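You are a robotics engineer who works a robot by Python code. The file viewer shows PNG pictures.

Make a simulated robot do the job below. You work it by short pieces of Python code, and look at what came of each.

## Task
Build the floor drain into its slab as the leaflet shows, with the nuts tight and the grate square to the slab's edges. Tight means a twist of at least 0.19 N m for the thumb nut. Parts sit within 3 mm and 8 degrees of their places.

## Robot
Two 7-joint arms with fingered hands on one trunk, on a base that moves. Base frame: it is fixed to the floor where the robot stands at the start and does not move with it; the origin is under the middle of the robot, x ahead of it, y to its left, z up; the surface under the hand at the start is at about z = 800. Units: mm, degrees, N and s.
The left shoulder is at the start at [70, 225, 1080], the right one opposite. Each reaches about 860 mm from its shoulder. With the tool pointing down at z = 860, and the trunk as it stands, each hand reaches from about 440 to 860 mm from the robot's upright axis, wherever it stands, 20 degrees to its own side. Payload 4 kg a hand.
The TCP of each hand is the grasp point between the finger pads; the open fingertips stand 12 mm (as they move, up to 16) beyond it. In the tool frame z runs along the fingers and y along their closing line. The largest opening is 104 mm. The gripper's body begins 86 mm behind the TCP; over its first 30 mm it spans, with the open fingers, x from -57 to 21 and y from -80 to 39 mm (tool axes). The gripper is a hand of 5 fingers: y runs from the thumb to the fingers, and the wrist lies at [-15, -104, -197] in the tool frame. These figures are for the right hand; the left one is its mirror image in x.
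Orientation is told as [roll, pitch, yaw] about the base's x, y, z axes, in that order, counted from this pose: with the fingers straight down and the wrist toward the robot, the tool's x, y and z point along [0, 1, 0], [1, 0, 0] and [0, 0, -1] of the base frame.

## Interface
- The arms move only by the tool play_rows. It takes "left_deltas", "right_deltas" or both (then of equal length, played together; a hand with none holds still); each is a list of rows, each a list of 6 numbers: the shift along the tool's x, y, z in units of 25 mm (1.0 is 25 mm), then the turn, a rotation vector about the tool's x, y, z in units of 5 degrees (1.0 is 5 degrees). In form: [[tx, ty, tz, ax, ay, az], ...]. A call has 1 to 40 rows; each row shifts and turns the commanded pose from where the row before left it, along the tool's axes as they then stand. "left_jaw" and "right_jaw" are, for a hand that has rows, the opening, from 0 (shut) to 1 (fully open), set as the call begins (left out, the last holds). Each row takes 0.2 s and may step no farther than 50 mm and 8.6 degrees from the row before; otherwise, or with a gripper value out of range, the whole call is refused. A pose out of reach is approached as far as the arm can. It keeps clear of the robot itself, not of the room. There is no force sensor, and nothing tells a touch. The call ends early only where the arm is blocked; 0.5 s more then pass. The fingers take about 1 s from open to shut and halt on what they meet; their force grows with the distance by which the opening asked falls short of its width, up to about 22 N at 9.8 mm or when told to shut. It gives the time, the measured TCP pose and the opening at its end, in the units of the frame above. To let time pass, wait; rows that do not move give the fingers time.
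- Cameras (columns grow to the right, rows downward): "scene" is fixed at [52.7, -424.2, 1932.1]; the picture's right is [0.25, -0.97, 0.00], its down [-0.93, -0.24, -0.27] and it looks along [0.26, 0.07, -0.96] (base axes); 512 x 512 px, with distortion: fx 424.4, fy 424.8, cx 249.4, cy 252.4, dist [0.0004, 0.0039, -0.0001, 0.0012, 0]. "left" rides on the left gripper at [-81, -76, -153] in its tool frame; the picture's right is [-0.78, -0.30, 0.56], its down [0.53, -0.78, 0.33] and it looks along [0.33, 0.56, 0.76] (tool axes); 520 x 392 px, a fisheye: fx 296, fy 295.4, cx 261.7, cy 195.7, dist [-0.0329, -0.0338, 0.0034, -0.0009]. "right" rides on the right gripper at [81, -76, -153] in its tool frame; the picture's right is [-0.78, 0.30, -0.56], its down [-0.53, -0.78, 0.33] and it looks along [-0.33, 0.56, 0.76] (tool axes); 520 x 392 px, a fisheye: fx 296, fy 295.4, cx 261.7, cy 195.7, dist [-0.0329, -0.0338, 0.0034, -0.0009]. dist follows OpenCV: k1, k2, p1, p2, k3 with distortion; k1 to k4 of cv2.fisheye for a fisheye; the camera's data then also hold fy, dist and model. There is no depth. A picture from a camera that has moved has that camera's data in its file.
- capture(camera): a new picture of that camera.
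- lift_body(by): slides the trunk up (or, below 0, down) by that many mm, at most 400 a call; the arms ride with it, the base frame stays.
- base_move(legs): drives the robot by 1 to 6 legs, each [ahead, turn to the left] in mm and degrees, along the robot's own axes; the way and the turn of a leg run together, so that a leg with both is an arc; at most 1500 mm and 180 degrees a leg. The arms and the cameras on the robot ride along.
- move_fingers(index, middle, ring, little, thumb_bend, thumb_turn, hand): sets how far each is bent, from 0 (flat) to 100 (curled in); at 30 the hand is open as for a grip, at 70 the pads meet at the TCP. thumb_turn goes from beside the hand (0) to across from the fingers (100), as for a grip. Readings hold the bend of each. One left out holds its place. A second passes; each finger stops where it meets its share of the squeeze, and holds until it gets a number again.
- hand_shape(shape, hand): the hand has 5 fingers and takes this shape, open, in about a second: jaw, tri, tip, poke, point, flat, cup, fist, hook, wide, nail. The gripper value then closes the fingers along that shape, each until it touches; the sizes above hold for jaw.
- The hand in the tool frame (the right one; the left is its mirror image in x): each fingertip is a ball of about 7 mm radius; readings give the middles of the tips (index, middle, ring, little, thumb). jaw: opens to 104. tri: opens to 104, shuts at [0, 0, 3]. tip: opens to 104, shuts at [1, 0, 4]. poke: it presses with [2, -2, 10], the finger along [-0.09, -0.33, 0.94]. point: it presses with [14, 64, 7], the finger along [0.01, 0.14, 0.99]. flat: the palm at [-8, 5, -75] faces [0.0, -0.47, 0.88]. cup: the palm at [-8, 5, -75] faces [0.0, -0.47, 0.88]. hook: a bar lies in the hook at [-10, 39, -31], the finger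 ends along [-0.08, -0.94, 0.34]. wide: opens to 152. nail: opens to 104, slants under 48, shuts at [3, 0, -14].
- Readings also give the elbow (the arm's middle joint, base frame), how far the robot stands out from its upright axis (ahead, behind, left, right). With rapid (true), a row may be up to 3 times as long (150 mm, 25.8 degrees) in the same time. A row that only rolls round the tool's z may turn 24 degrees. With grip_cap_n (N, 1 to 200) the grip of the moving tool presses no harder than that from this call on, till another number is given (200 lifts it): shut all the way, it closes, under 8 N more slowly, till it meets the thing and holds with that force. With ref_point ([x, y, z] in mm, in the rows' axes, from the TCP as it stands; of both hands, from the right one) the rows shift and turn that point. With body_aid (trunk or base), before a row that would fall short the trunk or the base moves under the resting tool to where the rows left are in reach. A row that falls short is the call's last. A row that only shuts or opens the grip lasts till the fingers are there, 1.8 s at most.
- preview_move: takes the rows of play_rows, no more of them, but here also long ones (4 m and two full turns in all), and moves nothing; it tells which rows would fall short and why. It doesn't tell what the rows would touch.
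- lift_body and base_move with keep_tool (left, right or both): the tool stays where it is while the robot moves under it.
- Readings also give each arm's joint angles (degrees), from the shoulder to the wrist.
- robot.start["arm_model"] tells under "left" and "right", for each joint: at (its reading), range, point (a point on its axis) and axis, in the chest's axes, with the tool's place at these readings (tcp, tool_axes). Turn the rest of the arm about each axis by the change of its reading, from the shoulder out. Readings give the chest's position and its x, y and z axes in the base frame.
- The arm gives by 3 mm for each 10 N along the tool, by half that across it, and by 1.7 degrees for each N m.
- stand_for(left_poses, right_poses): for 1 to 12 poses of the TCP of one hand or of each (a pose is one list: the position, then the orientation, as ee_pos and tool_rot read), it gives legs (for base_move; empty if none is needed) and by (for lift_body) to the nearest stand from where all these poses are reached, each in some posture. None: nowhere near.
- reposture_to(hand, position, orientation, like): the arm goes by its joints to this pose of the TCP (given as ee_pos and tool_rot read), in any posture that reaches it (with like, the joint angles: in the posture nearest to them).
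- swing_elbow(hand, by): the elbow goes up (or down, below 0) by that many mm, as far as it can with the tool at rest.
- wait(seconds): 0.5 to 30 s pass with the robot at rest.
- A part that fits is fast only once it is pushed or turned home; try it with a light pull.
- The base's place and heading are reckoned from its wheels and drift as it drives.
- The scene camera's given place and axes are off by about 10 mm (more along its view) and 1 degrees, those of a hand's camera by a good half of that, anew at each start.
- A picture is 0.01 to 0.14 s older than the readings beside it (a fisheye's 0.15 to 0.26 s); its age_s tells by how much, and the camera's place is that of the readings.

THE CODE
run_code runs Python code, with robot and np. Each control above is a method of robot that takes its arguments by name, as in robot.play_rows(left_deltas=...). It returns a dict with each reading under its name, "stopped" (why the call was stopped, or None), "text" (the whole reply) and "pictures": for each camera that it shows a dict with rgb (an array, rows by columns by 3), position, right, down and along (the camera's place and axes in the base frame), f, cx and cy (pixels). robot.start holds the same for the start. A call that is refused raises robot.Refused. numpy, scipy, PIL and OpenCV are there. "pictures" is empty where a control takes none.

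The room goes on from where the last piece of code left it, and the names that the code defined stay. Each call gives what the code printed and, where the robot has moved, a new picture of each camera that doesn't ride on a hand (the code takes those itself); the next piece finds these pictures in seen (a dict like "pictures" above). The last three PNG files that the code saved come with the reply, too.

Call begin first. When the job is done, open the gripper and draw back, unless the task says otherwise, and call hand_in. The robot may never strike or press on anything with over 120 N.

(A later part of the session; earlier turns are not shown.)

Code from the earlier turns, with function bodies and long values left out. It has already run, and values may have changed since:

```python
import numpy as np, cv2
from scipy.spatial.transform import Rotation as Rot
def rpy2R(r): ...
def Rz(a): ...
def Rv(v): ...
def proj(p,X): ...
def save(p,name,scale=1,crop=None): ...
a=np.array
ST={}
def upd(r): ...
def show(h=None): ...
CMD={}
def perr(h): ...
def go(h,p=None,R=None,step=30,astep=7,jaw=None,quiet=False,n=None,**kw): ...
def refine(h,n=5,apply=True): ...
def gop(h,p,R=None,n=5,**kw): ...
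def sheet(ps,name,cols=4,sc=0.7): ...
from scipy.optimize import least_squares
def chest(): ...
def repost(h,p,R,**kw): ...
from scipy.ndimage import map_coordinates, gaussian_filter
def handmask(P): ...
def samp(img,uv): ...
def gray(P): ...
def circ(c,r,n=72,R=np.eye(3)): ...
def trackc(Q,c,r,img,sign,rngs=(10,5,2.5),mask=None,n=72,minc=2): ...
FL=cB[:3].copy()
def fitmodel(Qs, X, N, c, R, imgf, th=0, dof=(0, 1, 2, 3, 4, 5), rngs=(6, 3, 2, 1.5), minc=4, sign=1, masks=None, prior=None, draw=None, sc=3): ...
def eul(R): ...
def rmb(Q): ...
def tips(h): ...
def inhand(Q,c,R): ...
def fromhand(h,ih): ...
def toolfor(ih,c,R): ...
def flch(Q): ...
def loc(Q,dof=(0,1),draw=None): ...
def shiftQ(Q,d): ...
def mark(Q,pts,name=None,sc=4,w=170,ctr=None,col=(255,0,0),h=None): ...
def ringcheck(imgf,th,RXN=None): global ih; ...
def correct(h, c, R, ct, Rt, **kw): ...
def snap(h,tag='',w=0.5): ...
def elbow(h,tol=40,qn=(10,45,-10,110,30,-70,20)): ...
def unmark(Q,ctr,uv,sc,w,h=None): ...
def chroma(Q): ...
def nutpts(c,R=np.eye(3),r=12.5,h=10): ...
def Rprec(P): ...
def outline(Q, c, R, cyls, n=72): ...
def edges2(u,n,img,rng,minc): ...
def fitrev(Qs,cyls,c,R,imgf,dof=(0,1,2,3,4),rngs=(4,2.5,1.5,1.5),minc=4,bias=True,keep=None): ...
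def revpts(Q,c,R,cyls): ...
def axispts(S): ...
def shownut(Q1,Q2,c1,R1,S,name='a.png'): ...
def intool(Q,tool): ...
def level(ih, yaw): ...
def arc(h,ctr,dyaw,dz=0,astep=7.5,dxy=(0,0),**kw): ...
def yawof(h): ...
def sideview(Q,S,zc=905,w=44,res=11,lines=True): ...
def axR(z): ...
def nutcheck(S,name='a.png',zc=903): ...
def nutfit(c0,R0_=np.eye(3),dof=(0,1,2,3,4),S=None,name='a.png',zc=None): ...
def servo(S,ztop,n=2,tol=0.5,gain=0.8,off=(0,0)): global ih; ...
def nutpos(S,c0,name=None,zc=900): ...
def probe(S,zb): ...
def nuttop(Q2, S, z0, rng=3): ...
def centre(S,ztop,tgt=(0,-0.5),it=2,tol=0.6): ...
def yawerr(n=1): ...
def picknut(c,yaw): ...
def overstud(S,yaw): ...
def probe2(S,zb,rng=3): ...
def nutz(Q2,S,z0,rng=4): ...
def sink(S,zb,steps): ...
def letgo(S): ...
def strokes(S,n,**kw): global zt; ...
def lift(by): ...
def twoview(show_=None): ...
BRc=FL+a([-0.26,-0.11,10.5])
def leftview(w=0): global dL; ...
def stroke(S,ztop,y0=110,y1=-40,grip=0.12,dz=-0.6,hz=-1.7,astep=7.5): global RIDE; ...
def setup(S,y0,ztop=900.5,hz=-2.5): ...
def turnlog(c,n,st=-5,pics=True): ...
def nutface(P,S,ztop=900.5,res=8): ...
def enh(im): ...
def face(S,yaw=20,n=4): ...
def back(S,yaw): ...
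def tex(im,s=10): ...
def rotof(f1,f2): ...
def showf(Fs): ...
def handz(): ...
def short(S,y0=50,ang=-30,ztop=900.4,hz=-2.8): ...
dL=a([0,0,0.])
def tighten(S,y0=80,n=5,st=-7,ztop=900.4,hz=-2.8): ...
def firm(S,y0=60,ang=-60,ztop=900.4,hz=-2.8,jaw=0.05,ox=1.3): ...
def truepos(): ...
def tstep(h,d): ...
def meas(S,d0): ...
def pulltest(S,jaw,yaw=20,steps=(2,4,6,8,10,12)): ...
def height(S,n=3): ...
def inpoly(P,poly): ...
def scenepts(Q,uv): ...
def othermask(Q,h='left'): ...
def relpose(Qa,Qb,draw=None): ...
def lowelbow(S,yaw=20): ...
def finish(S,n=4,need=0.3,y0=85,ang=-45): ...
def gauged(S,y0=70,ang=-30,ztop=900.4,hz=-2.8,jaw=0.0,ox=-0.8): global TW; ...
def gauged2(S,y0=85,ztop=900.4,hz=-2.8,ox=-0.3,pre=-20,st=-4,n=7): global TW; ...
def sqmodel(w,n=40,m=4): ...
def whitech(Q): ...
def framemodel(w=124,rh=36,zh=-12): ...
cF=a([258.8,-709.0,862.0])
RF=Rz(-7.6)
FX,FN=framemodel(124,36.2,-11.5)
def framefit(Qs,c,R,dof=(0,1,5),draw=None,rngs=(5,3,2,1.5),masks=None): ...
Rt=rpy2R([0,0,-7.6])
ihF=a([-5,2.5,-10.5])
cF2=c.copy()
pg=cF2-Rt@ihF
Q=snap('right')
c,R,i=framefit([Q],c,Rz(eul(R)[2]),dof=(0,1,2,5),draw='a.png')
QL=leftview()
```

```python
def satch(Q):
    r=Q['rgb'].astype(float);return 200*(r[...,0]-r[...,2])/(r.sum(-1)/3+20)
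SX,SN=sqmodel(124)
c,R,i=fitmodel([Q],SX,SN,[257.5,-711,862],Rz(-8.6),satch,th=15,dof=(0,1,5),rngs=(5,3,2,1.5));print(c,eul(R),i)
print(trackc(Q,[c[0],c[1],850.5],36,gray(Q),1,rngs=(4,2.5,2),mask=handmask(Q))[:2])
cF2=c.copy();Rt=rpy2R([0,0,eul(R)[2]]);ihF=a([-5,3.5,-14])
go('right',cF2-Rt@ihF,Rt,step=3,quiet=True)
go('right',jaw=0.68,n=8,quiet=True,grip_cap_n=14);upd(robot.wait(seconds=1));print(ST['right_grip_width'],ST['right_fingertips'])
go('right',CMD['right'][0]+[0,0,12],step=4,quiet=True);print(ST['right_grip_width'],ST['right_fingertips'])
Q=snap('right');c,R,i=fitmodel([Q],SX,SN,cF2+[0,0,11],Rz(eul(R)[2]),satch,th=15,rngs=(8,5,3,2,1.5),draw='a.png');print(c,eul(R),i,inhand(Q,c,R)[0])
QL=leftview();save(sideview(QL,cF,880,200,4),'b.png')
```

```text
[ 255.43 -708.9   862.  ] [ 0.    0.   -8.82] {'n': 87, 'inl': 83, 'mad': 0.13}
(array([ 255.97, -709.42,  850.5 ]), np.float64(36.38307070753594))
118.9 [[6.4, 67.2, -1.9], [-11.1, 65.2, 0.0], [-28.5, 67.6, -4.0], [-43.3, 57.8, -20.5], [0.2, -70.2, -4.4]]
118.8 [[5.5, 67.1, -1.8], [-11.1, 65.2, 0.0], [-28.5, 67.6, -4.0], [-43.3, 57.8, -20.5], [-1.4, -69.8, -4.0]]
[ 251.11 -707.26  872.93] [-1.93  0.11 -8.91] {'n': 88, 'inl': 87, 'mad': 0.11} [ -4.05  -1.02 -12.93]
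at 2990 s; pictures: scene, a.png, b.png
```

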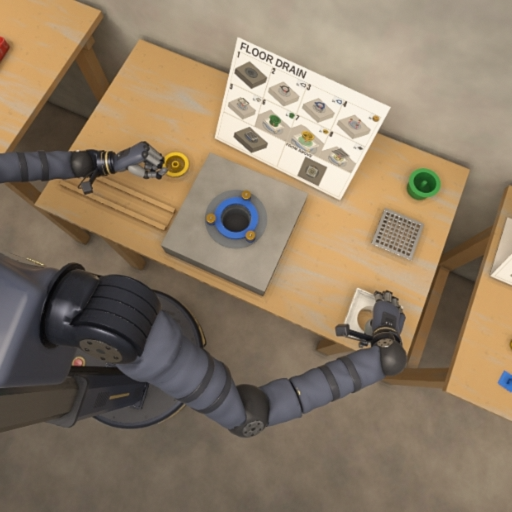

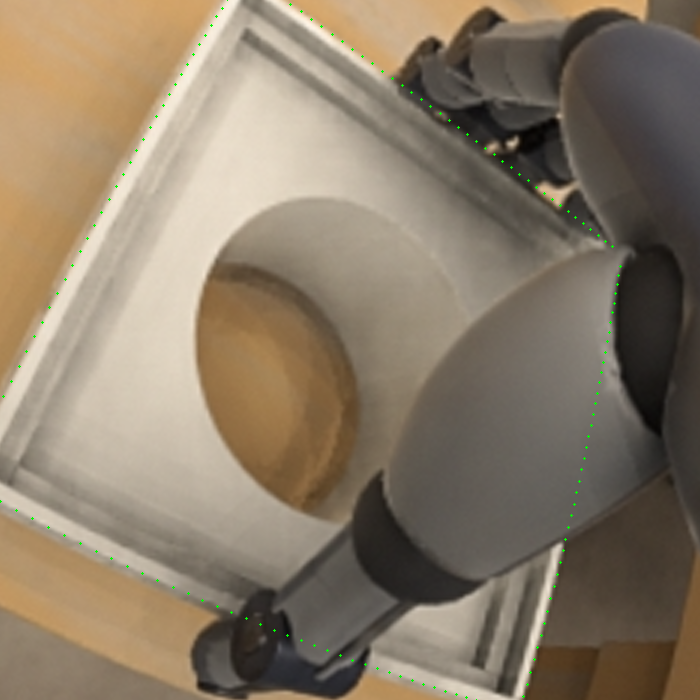

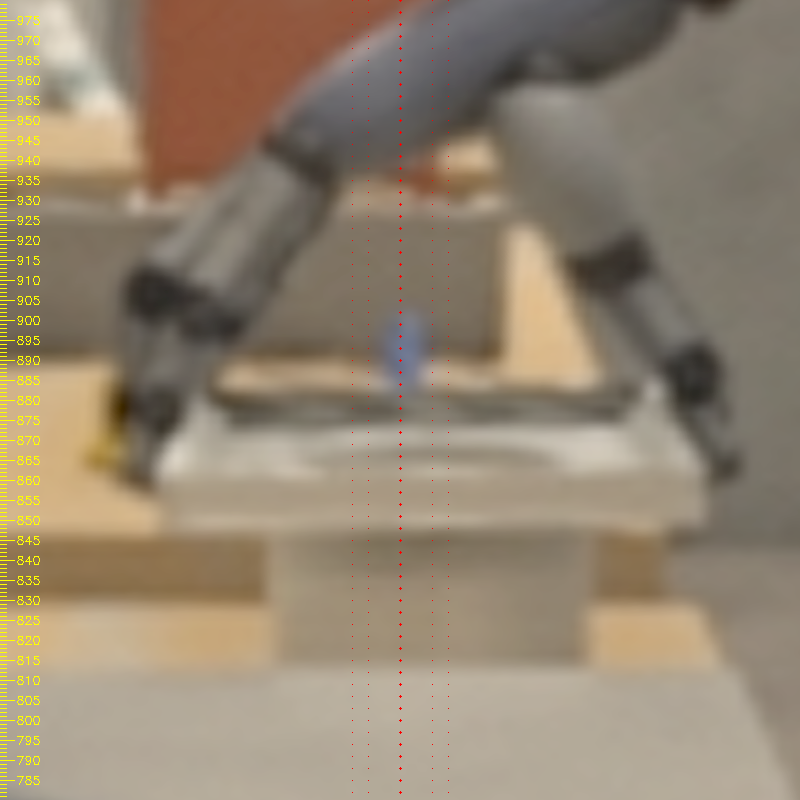

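```python
ih0=inhand(Q,c,R)
upd(robot.wait(seconds=4));Q=snap('right');c,R,i=fitmodel([Q],SX,SN,c,R,satch,th=15,rngs=(3,2,1.5));print(c,eul(R),i,inhand(Q,c,R)[0],ST['right_grip_width'])
ihFr=inhand(Q,c,R)
assert np.linalg.norm(ihFr[0]-ih0[0])<1.5
go('right',[290,-640,890],step=15,quiet=True);go('right',[320,-590,972],step=15,quiet=True)
Q=snap('right');c,R=fromhand('right',ihFr);c,R,i=fitmodel([Q],SX,SN,c,R,satch,th=15,rngs=(3,2,1.5),draw='a.png');print(c,eul(R),i,inhand(Q,c,R)[0],ST['right_grip_width'])
assert np.linalg.norm(ihFr[0]-inhand(Q,c,R)[0])<3
go('right',*toolfor(ihFr,[FL[0],FL[1],985],Rz(-9.6)),step=15,quiet=True);refine('right',4)
Q=snap('right');QL=leftview();save(Q,'b.png',2.5);save(QL,'c.png',4,crop=(270,20,520,270));show('right')
```

```text
[ 250.93 -706.86  872.49] [-2.35 -0.1  -9.23] {'n': 79, 'inl': 78, 'mad': 0.15} [ -3.68  -1.26 -12.49] 117.5
[ 318.03 -593.64  984.02] [-3.02 -0.15 -9.02] {'n': 84, 'inl': 83, 'mad': 0.14} [ -3.9   -1.39 -12.02] 116.7
right [428.1, -298.8, 972.0] [2.2, 0.3, -9.5] w 117.5 J [-7.0, 21.7, 5.5, 129.6, 15.5, -86.0, 18.9] elb [51.5, -347.7, 1020.9] t 3006.6
at 3007 s; pictures: scene, a.png, b.png, c.png
```

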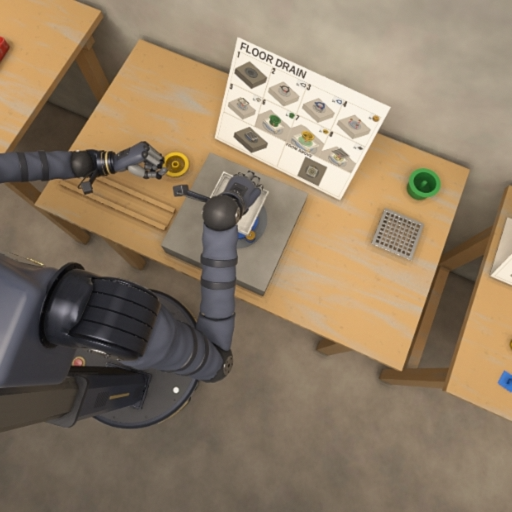

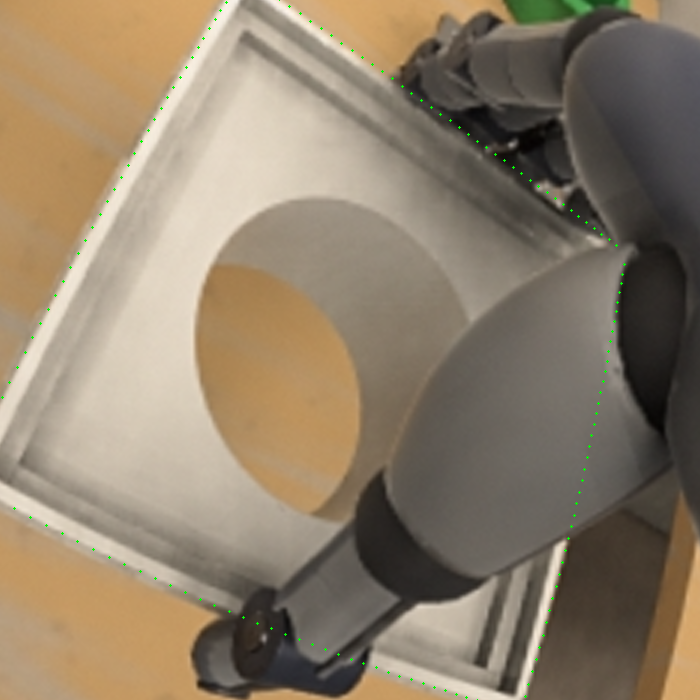

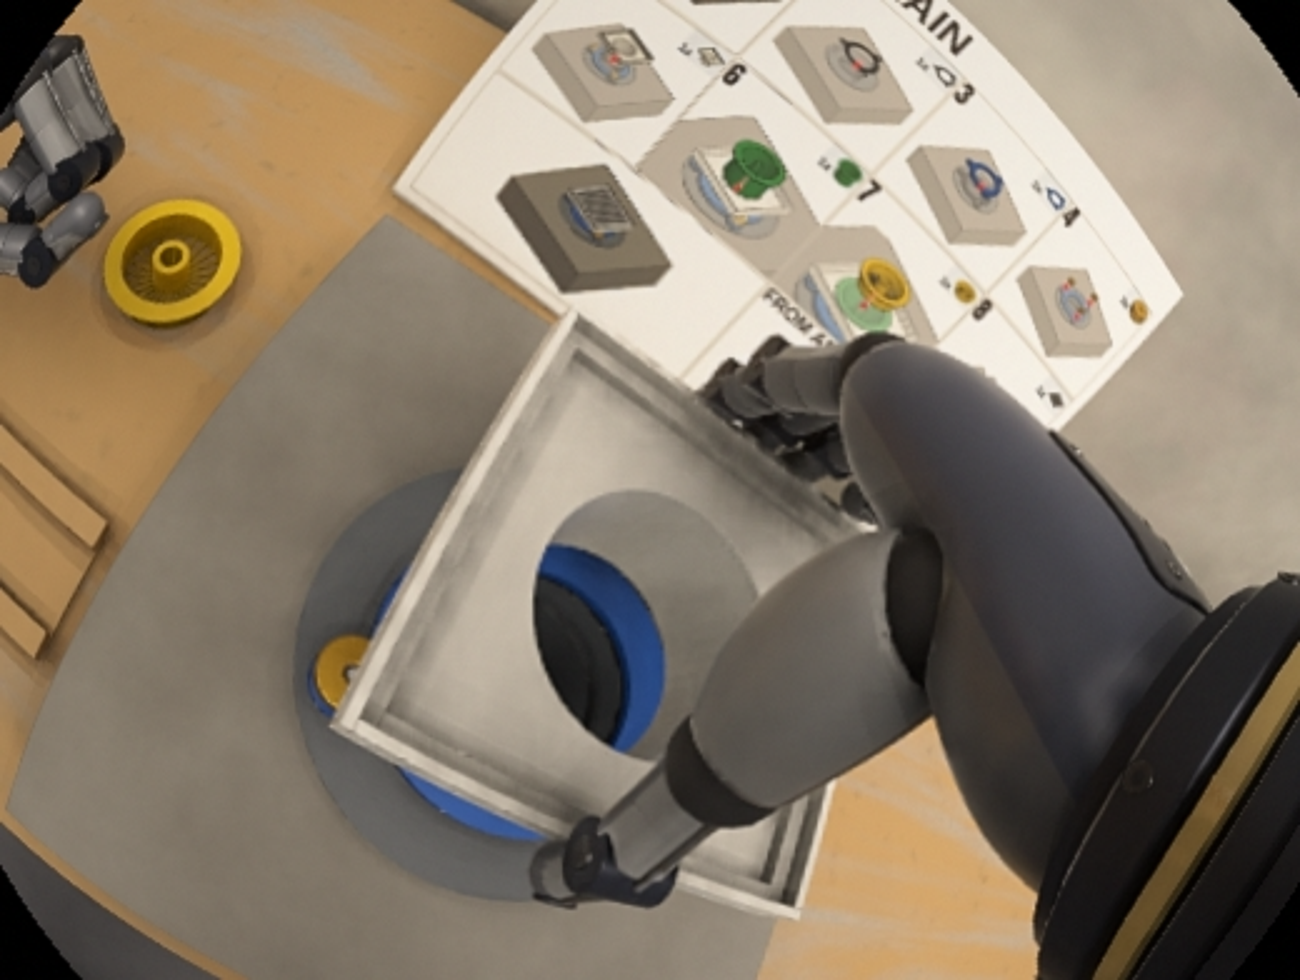

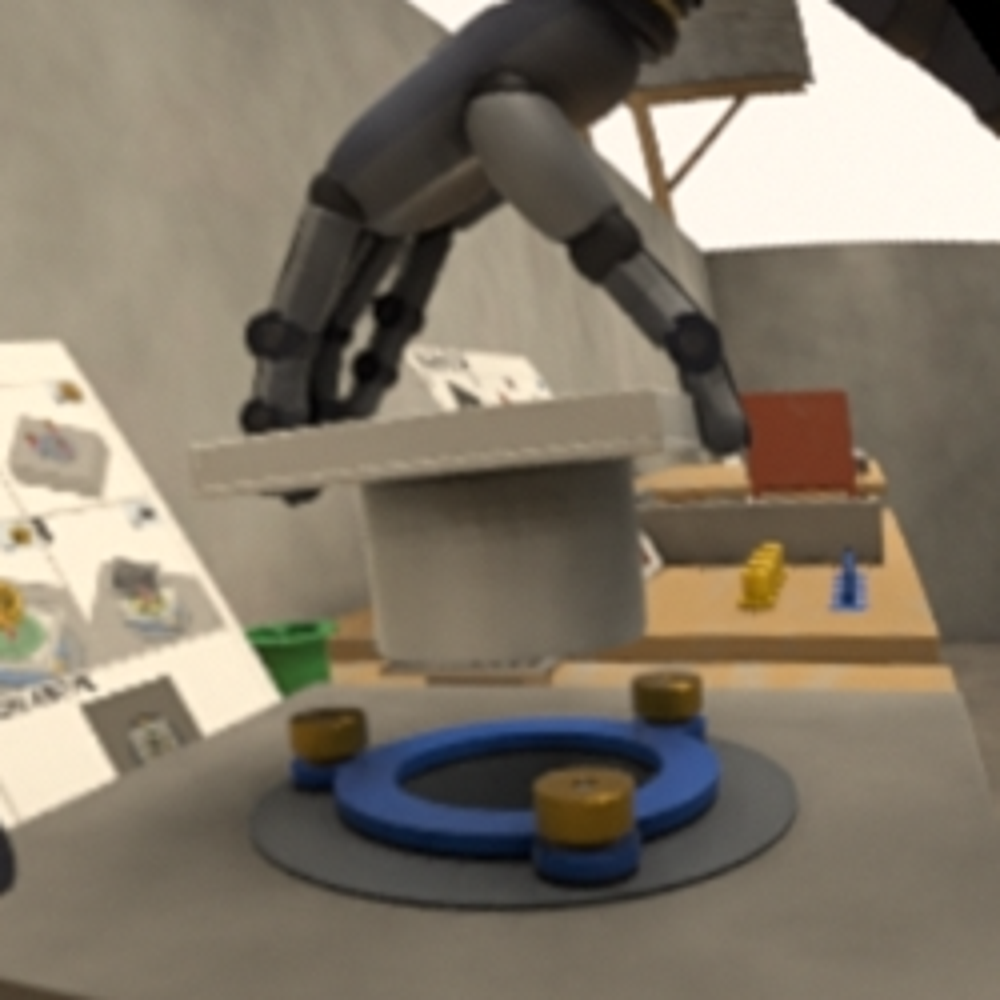

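```python
def cedges(Q,X,Tn,rng,minc=3):
    # X points, Tn 3D tangents; colour-gradient edge search
    u=proj(Q,X);t=proj(Q,X+Tn*.3)-u;t/=np.linalg.norm(t,axis=1,keepdims=True)+1e-9;n=np.c_[-t[:,1],t[:,0]]
    s=np.arange(-rng-.5,rng+.51,0.25);U=u[:,None]+s[None,:,None]*n[:,None]
    img=gaussian_filter(Q['rgb'].astype(float),(0.5,0.5,0))
    v=sum(samp(img,U+k*t[:,None]) for k in (-1.5,0,1.5))/3
    g=np.linalg.norm(gaussian_filter(v[:,4:]-v[:,:-4],(0,1.2,0)),axis=2)/1.7;ss=s[2:-2]
    k=g.argmax(1);ok=(k>0)&(k<len(ss)-1)&(g.max(1)>minc)&(u[:,0]>3)&(u[:,0]<516)&(u[:,1]>3)&(u[:,1]<388)
    kk=np.clip(k,1,len(ss)-2);i=np.arange(len(k));y0,y1,y2=g[i,kk-1],g[i,kk],g[i,kk+1]
    off=ss[kk]+0.25*np.clip(0.5*(y0-y2)/(y0-2*y1+y2-1e-9),-1,1)
    return u+off[:,None]*n,n,ok
def seg(p,q,n=30):
    p,q=a(p,float),a(q,float);t=np.linspace(0.04,0.96,n)[:,None];return p+t*(q-p),np.tile((q-p)/np.linalg.norm(q-p),(n,1))
def boxsil(cam,w,z0,z1,n=30):
    # silhouette edges of a square box, cam in part axes
    E=[]
    for j in range(4):
        Rj=Rz(90*j);cj=Rj.T@cam;side=cj[0]>w/2
        for z,face in ((z0,cam[2]>z0),(z1,cam[2]<z1)):
            if side!=face: X,Tn=seg([w/2,-w/2,z],[w/2,w/2,z],n);E.append((X@Rj.T,Tn@Rj.T))
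        if side!=(cj[1]>w/2): X,Tn=seg([w/2,w/2,z0],[w/2,w/2,z1],5);E.append((X@Rj.T,Tn@Rj.T))
    return E
def cylsil(cam,r,z0,z1,n=20):
    d=np.hypot(*cam[:2]);b=np.arctan2(cam[1],cam[0]);E=[]
    if d>r:
        for sg in (-1,1):
            t=b+sg*np.arccos(r/d);E.append(seg([r*np.cos(t),r*np.sin(t),z0],[r*np.cos(t),r*np.sin(t),z1],n))
    return E
def ring3(r,z,n=72):
    X,N=circ([0,0,z],r,n);return X,np.cross([0,0,1],N)
def through(X,cam,r,z):
    t=(z-X[:,2])/(cam[2]-X[:,2]);P=X+t[:,None]*(cam-X);return np.hypot(P[:,0],P[:,1])<r
def sel(E,k): return E[0][k],E[1][k]
def frameE(Q,c,R,D):
    w,hh,rh,zh,rp,L=D;cam=R.T@(Q['position']-c);E=boxsil(cam,w,0,-hh)
    if cam[2]>60:
        E.append(ring3(rh,-zh));e=ring3(rh,-L);E.append(sel(e,through(e[0],cam,rh-1,-zh)))
    else:
        E+=cylsil(cam,rp,-hh-6,-L+1);e=ring3(rp,-L);E.append(sel(e,(e[0][:,:2]@cam[:2])>rp*np.hypot(*cam[:2])*0.35))
    return np.vstack([e[0] for e in E]),np.vstack([e[1] for e in E])
def efit(Qs,model,c,R,D,dof=(0,1,2,3,4,5),free=(),rngs=(4,2.5,1.5,1.2),masks=None,draw=None,sc=4,wd=90):
    c=a(c,float);R=R.copy();D=a(D,float);dof=list(dof);free=list(free)
    for g in rngs:
        obs=[]
        for qi,Q in enumerate(Qs):
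            X,Tn=model(Q,c,R,D);uv,n,ok=cedges(Q,c+X@R.T,Tn@R.T,g)
            if masks is not None and masks[qi] is not None: ok&=samp(masks[qi],uv)<0.1
            J=[]
            for j in free:
                D2=D.copy();D2[j]+=1e-4;X2=model(Q,c,R,D2)[0];J.append((X2-X)[ok]/1e-4 if len(X2)==len(X) else X[ok]*0)
            obs.append((Q,X[ok],uv[ok],n[ok],J))
        def up(x):
            v=np.zeros(6);v[dof]=x[:len(dof)];return c+v[:3],Rv(v[3:])@R
        def f(x):
            cc,RR=up(x);d=x[len(dof):]
            return np.concatenate([((proj(Q,cc+(X+sum(dj*Jj for dj,Jj in zip(d,J)))@RR.T)-uv)*n).sum(1) for Q,X,uv,n,J in obs]+[d*0.2])
        s=least_squares(f,np.zeros(len(dof)+len(free)),loss='cauchy',f_scale=max(0.3,g/4));c,R=up(s.x);D[free]+=s.x[len(dof):]
    if draw: edraw(Qs,model,c,R,D,draw,sc,wd)
    return c,R,dict(D=D,n=[len(o[1]) for o in obs],inl=int((np.abs(s.fun)<0.6).sum()),mad=round(float(np.median(np.abs(s.fun))),2))
def edraw(Qs,model,c,R,D,name,sc=4,wd=90):
    ims=[]
    for Q in Qs:
        u=proj(Q,c+model(Q,c,R,D)[0]@R.T);m=(u.max(0)+u.min(0))/2;hw=max((u.max(0)-u.min(0)).max()/2+12,30);s=720/(2*hw)
        M=a([[s,0,360-s*m[0]],[0,s,360-s*m[1]]]);im=cv2.warpAffine(Q['rgb'],M,(720,720),flags=cv2.INTER_CUBIC)
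        for p in u*s+M[:,2]: cv2.circle(im,(int(round(p[0])),int(round(p[1]))),1,(255,0,0),-1)
        ims.append(im)
    save(np.hstack(ims),name)
def rmask():
    m=np.zeros((392,520),np.uint8)
    cv2.fillPoly(m,[a([(275,150),(305,130),(360,130),(520,200),(520,392),(400,392),(335,310),(280,330),(275,365),(208,365),(208,335),(255,305),(275,265),(310,225),(335,208),(300,190)])],1);return m
d=loc(Q);print(d)
DF=[124,15,36.2,11.5,39.5,62]
c,R=fromhand('right',ihFr)
c,R,i=efit([Q,QL],frameE,c,R,DF,masks=[rmask(),None],draw='a.png');print(c,eul(R),i)
c,R,i=efit([Q,QL],frameE,c,R,DF,free=(0,1,2,3,4,5),masks=[rmask(),None],draw='b.png');print(c,eul(R),i)
```

```text
(array([-0.7 ,  0.15,  0.  ]), {'n': 56, 'inl': 56, 'mad': 0.15})
[ 426.19 -302.09  984.15] [ 2.33  1.91 -9.77] {'D': array([124. ,  15. ,  36.2,  11.5,  39.5,  62. ]), 'n': [144, 85], 'inl': 202, 'mad': 0.19}
[ 426.74 -302.74  985.15] [ 1.73  1.48 -9.79] {'D': array([126.  ,  13.08,  36.31,  13.79,  38.87,  64.99]), 'n': [127, 135], 'inl': 250, 'mad': 0.14}
at 3007 s; pictures: a.png, b.png
```

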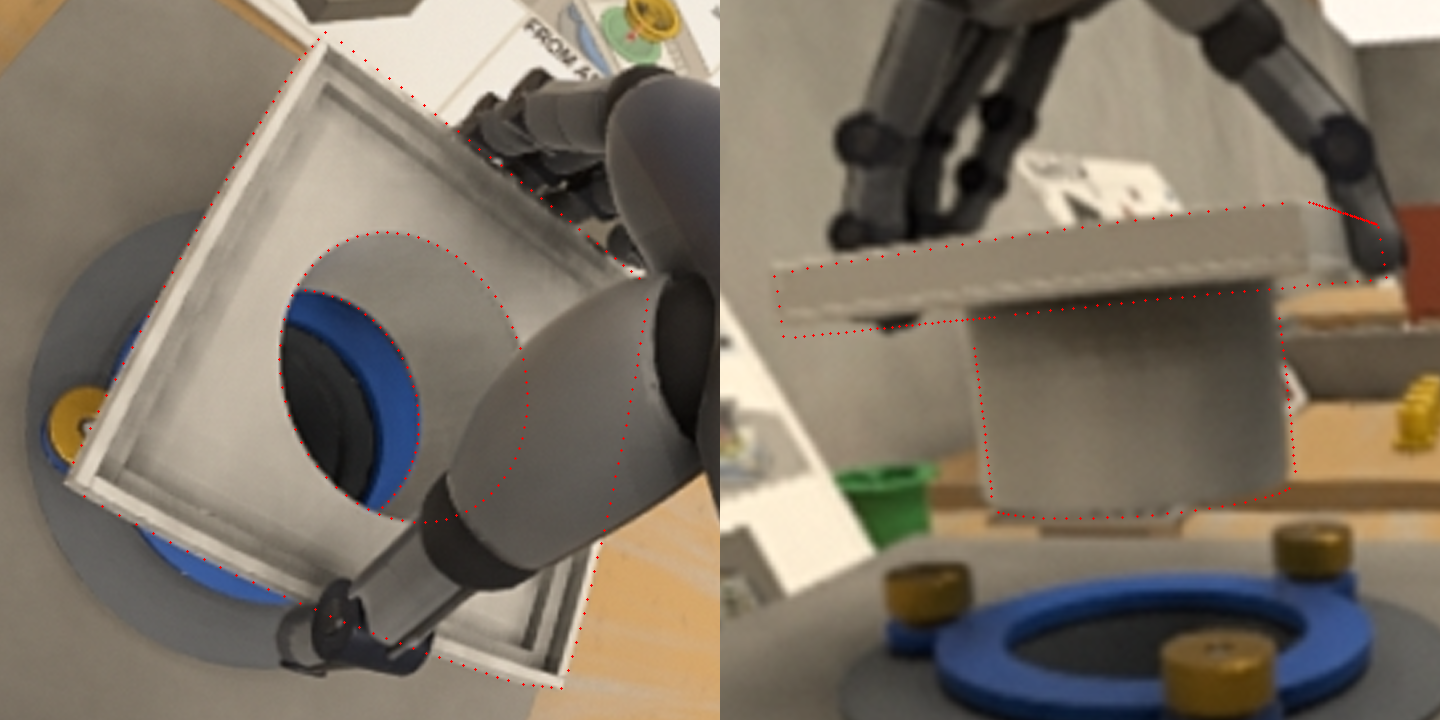

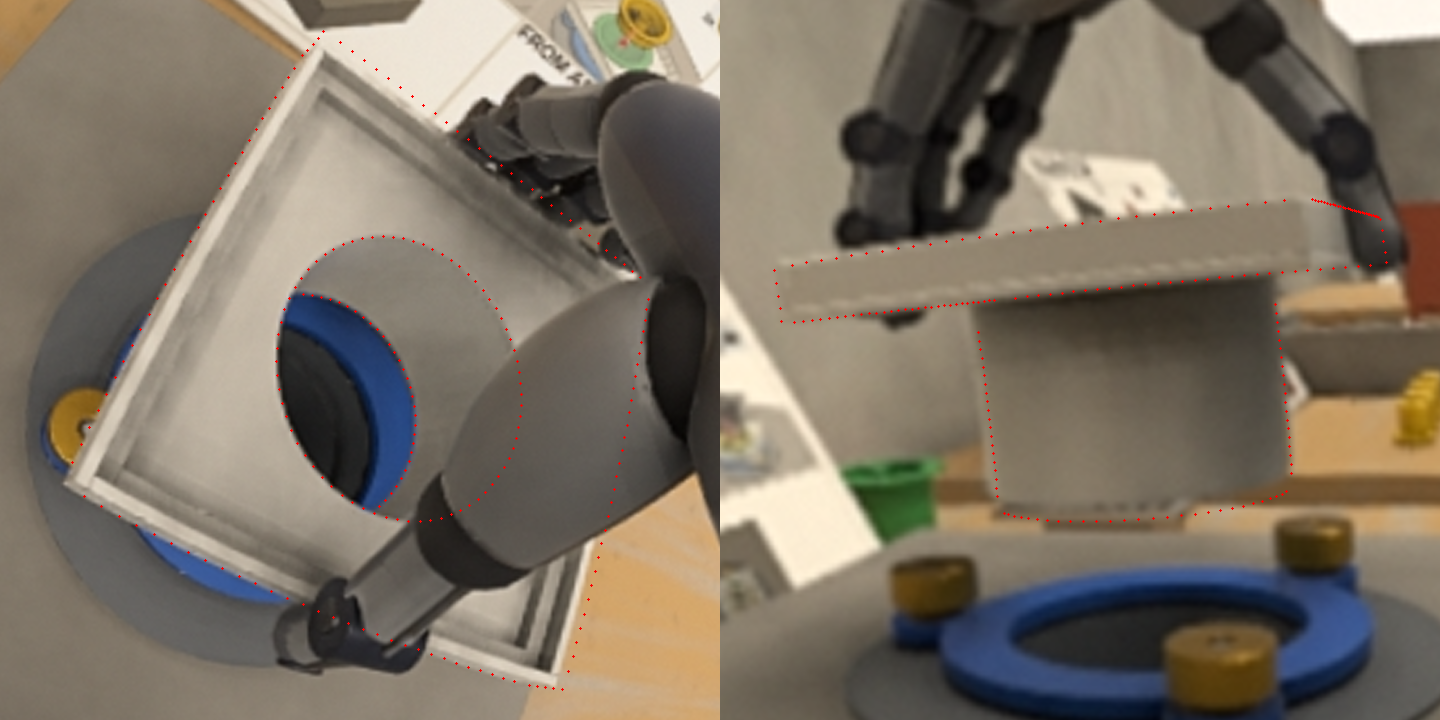

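```python
DF=[124,13.5,36.2,11.5,39.5,62]
Qr=shiftQ(Q,-d[0]) if False else Q
c1,R1,i=efit([Q],frameE,c,R,DF,masks=[rmask()],rngs=(5,3,2,1.5,1.2));print('right',c1,eul(R1),i)
c2,R2,i=efit([QL],frameE,c,R,DF,rngs=(5,3,2,1.5,1.2));print('left',c2,eul(R2),i)
c2,R2,i=efit([QL],frameE,c2,R2,DF,free=(1,4,5),rngs=(3,2,1.5,1.2));print('left',c2,eul(R2),i)
edraw([Q],frameE,c1,R1,DF,'a.png');edraw([QL],frameE,c2,R2,i['D'],'b.png')
im=sideview(QL,FL,935,170,7);H=im.shape[0]//2
for x in (-41,-39.5,39.5,41): im[::3,int(H+x*7)]=(0,255,0)
save(im,'c.png');print(QL['position'])
Qs_,_=twoview() if False else (None,None)
print(loc(shiftQ(Q,d[0]))[0],loc(shiftQ(Q,-d[0]))[0])
```

```text
right [ 426.05 -301.85  983.9 ] [ 1.9   1.46 -9.79] {'D': array([124. ,  13.5,  36.2,  11.5,  39.5,  62. ]), 'n': [142], 'inl': 126, 'mad': 0.11}
left [ 427.   -296.21  985.59] [ 1.53  1.26 -6.22] {'D': array([124. ,  13.5,  36.2,  11.5,  39.5,  62. ]), 'n': [129], 'inl': 113, 'mad': 0.2}
left [ 426.57 -296.32  986.44] [ 1.38  0.58 -6.39] {'D': array([124.  ,  13.9 ,  36.2 ,  11.5 ,  39.51,  64.67]), 'n': [136], 'inl': 124, 'mad': 0.19}
[375.69  30.67 982.99]
[-0. -0.  0.] [-1.4  0.3  0. ]
at 3007 s; pictures: a.png, b.png, c.png
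```

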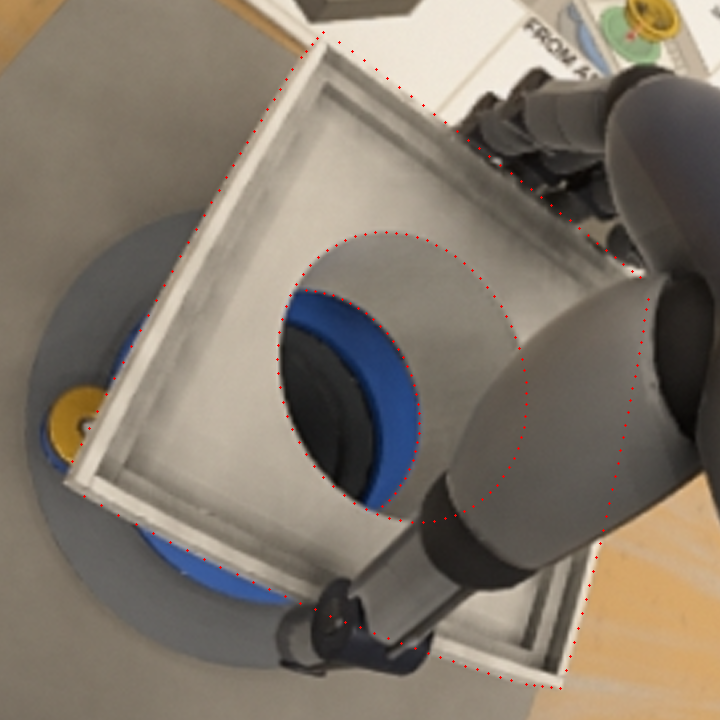

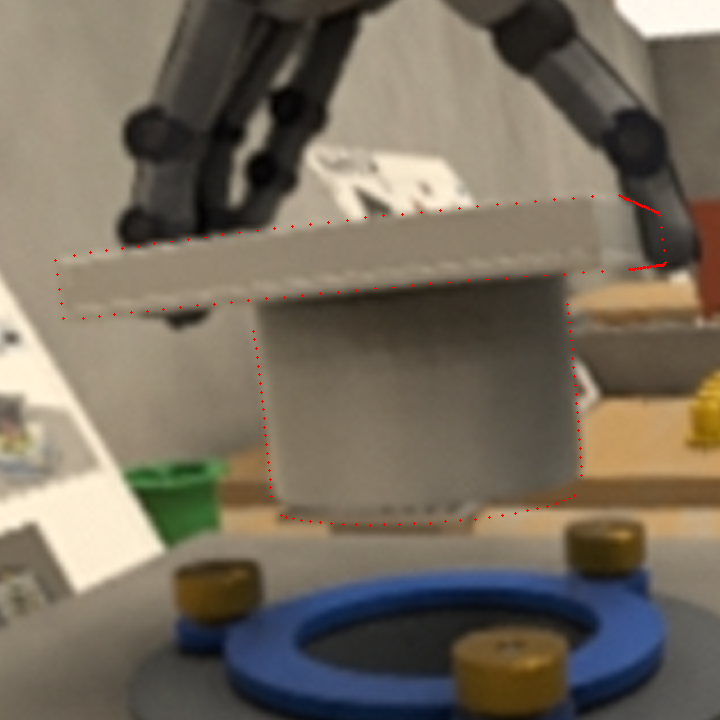

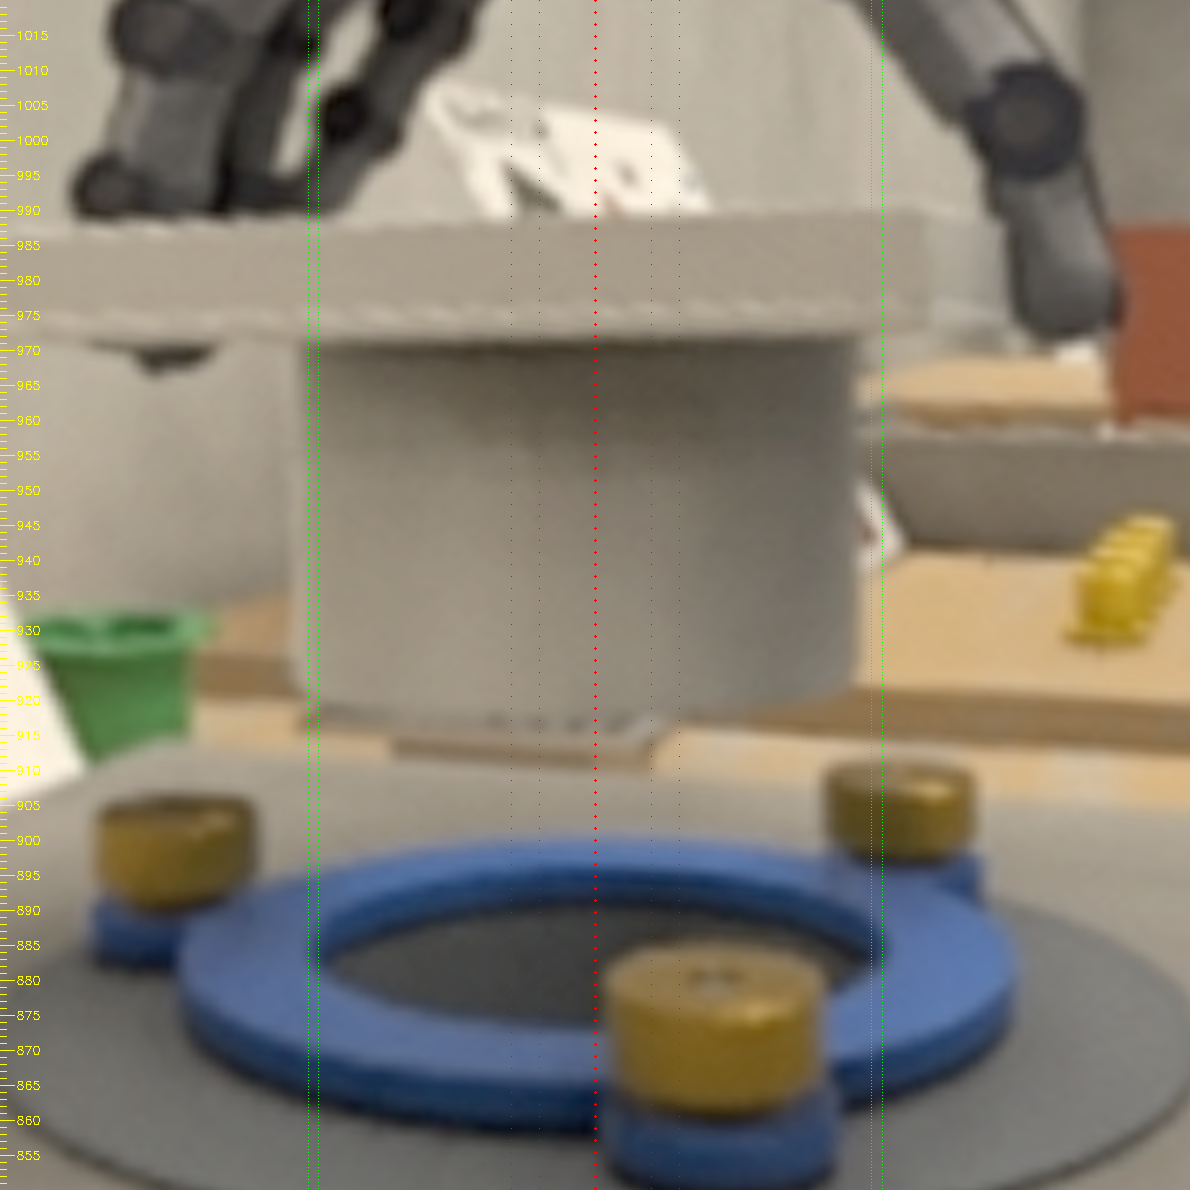

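```python
print(BRc,dL)
cE=a([426.3,-301.7,985]);RE=Rot.from_euler('xyz',[1.7,0.9,-9.8],degrees=True).as_matrix()
correct('right',cE,RE,[FL[0],FL[1],968],Rz(-9.6),step=6,quiet=True)
def ringE(Q,c,R,D):
    E=[ring3(41,0),ring3(58,0),ring3(84,-10)]
    return np.vstack([e[0] for e in E]),np.vstack([e[1] for e in E])
def frameview(c,R,zc=915):
    Q=snap('right');d=loc(Q);Q=shiftQ(Q,d[0]);QL=leftview()
    c1,R1,i=efit([Q],frameE,c,R,DF,masks=[rmask()],rngs=(5,3,2,1.5,1.2));print('loc',d[0],'right',c1,eul(R1),i['inl'],i['mad'],'bottom',c1+R1@[0,0,-62]-FL)
    pts=np.vstack([circ([BRc[0],BRc[1],885.7],41,90)[0],circ([BRc[0],BRc[1],885.7],58,90)[0],circ(FL,84,120)[0]])
    im=mark(Q,pts,None,4,140,ctr=None)
    s=sideview(QL,FL,zc,160,7);H=s.shape[0]//2
    for x in (-40.3,40.3): s[::3,int(H+x*7)]=(0,255,0)
    save(im,'a.png');save(s,'b.png')
    return Q,QL,c1,R1
Q,QL,c1,R1=frameview([FL[0],FL[1],968],Rz(-9.6));print(ST['right_grip_width'])
```

```text
[ 424.04 -302.41  886.22] [-0.53  0.   -2.03]
loc [-0.71 -0.64  0.  ] right [ 424.75 -301.81  966.91] [ 0.48  0.6  -9.6 ] 126 0.13 bottom [-0.1   1.11 29.2 ]
117.5
at 3008 s; pictures: scene, a.png, b.png
```

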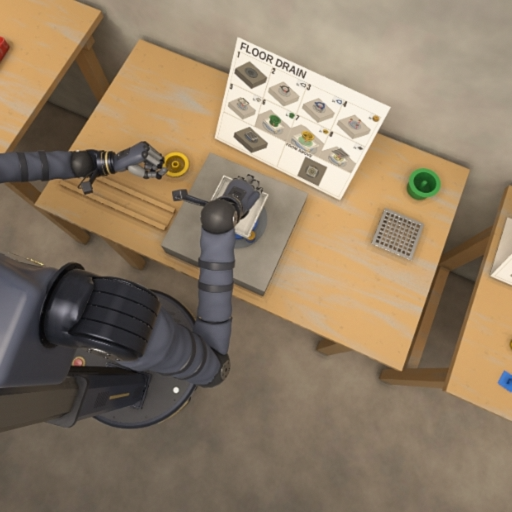

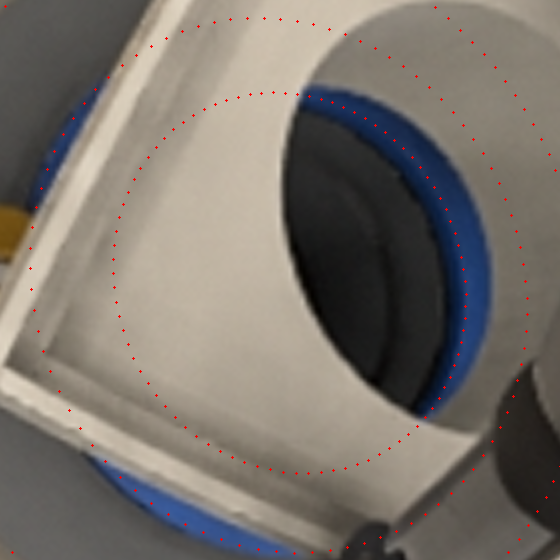

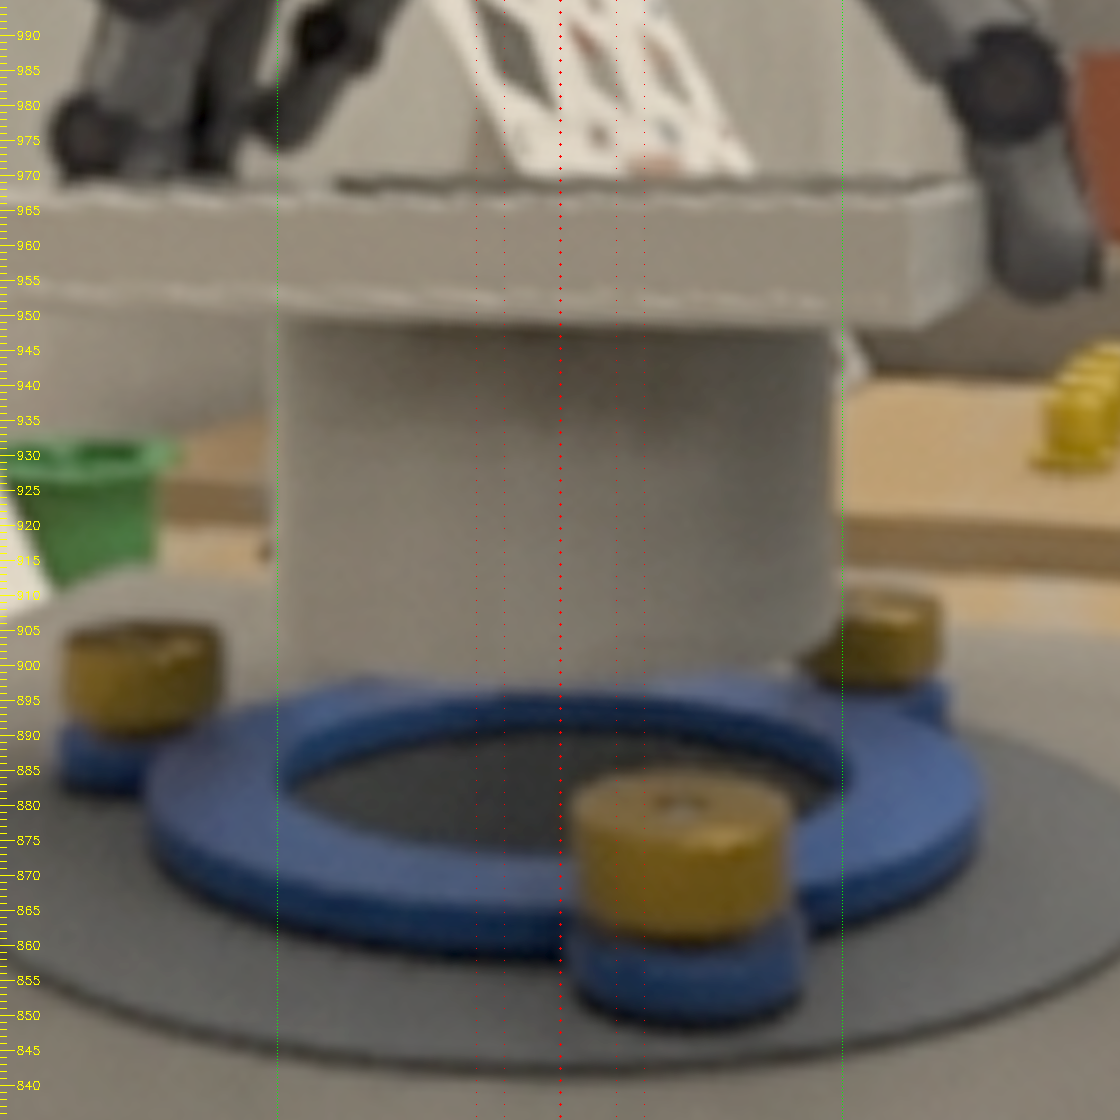

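```python
go('right',CMD['right'][0]+[-1.5,-0.8,-14],step=4,quiet=True)
Q,QL,c1,R1=frameview(c1+[-1.5,-.8,-14],R1,905)
ihA=inhand(Q,c1,R1);print(inhand(snap('right'),*fromhand('right',ihA))[0])
```

```text
loc [-0.21 -0.1   0.  ] right [ 423.89 -304.17  951.06] [  0.4    0.78 -10.64] 113 0.16 bottom [-1.16 -1.29 13.34]
[ -4.16  -0.44 -10.4 ]
at 3010 s; pictures: scene, a.png, b.png
```

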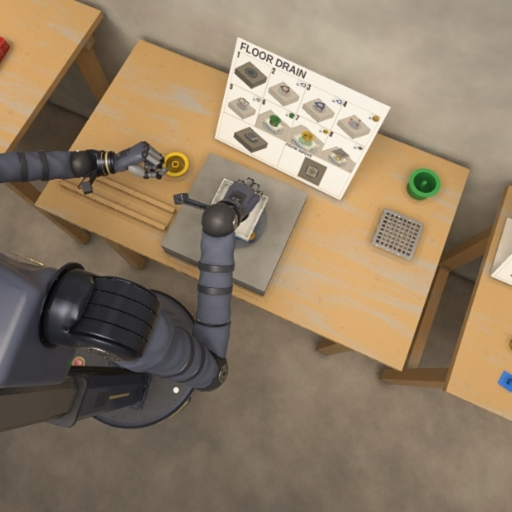

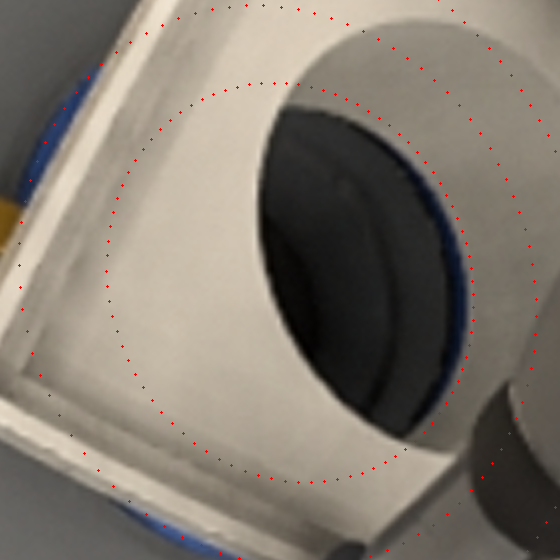

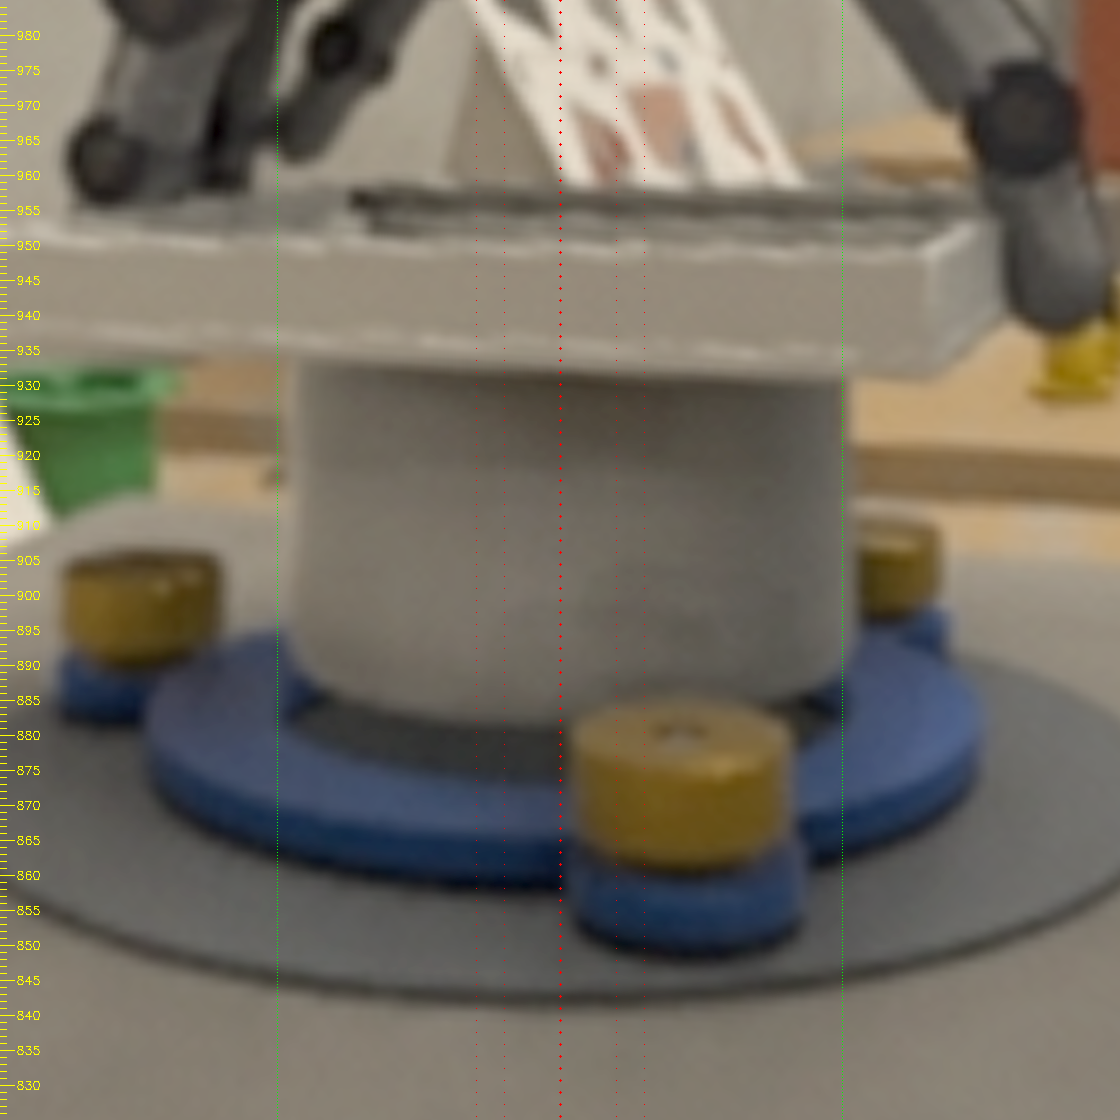

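```python
def sv(zc=910,w=170,res=4.2):
    QL=leftview(0.5);s=sideview(QL,FL,zc,w,res,lines=False);H=s.shape[0]//2
    for x in (-40.3,40.3): s[::3,int(H+x*res)]=(0,255,0)
    for z in range(int(zc-w/2)+1,int(zc+w/2)):
        y=int(round(H-(z-zc)*res))
        if z%5==0: cv2.line(s,(0,y),(8,y),(255,255,0),1)
        if z%10==0: cv2.putText(s,str(z),(10,y+4),0,0.4,(255,255,0),1)
    return s[int(H*0.3):int(H*1.7)]
ims=[]
for k,dv in enumerate(([0.8,0.3,-3],[0,0,-3],[0,0,-3],[0,0,-3])):
    go('right',CMD['right'][0]+dv,step=2,quiet=True);ims.append(sv())
    Q=snap('right',w=0);c,R,i=efit([Q],frameE,*fromhand('right',ihA),DF,masks=[rmask()]);print(c,eul(R),inhand(Q,c,R)[0],i['inl'],perr('right')[0],ST['right_grip_width'])
    if inhand(Q,c,R)[0][2]<-14.5 or np.abs(eul(R)[:2]).max()>3.5: break
sheet(ims,'a.png',2,1);save(Q,'b.png',2)
```

```text
[ 424.45 -304.15  948.01] [  0.01   0.78 -10.61] [ -4.34  -0.44 -10.36] 112 [-0.7   0.17 -1.3 ] 117.0
[ 424.46 -304.15  945.03] [ -0.05   0.78 -10.6 ] [ -4.34  -0.43 -10.38] 114 [0.4  0.37 0.8 ] 117.0
[ 424.44 -303.97  942.15] [ -0.07   0.82 -10.5 ] [ -4.16  -0.48 -10.5 ] 113 [-0.8  -1.33  0.2 ] 117.0
[ 423.31 -303.12  940.71] [ 0.87  0.66 -9.57] [ -3.49  -1.72 -12.06] 129 [ 0.8   0.17 -0.8 ] 116.9
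at 3015 s; pictures: scene, a.png, b.png
```

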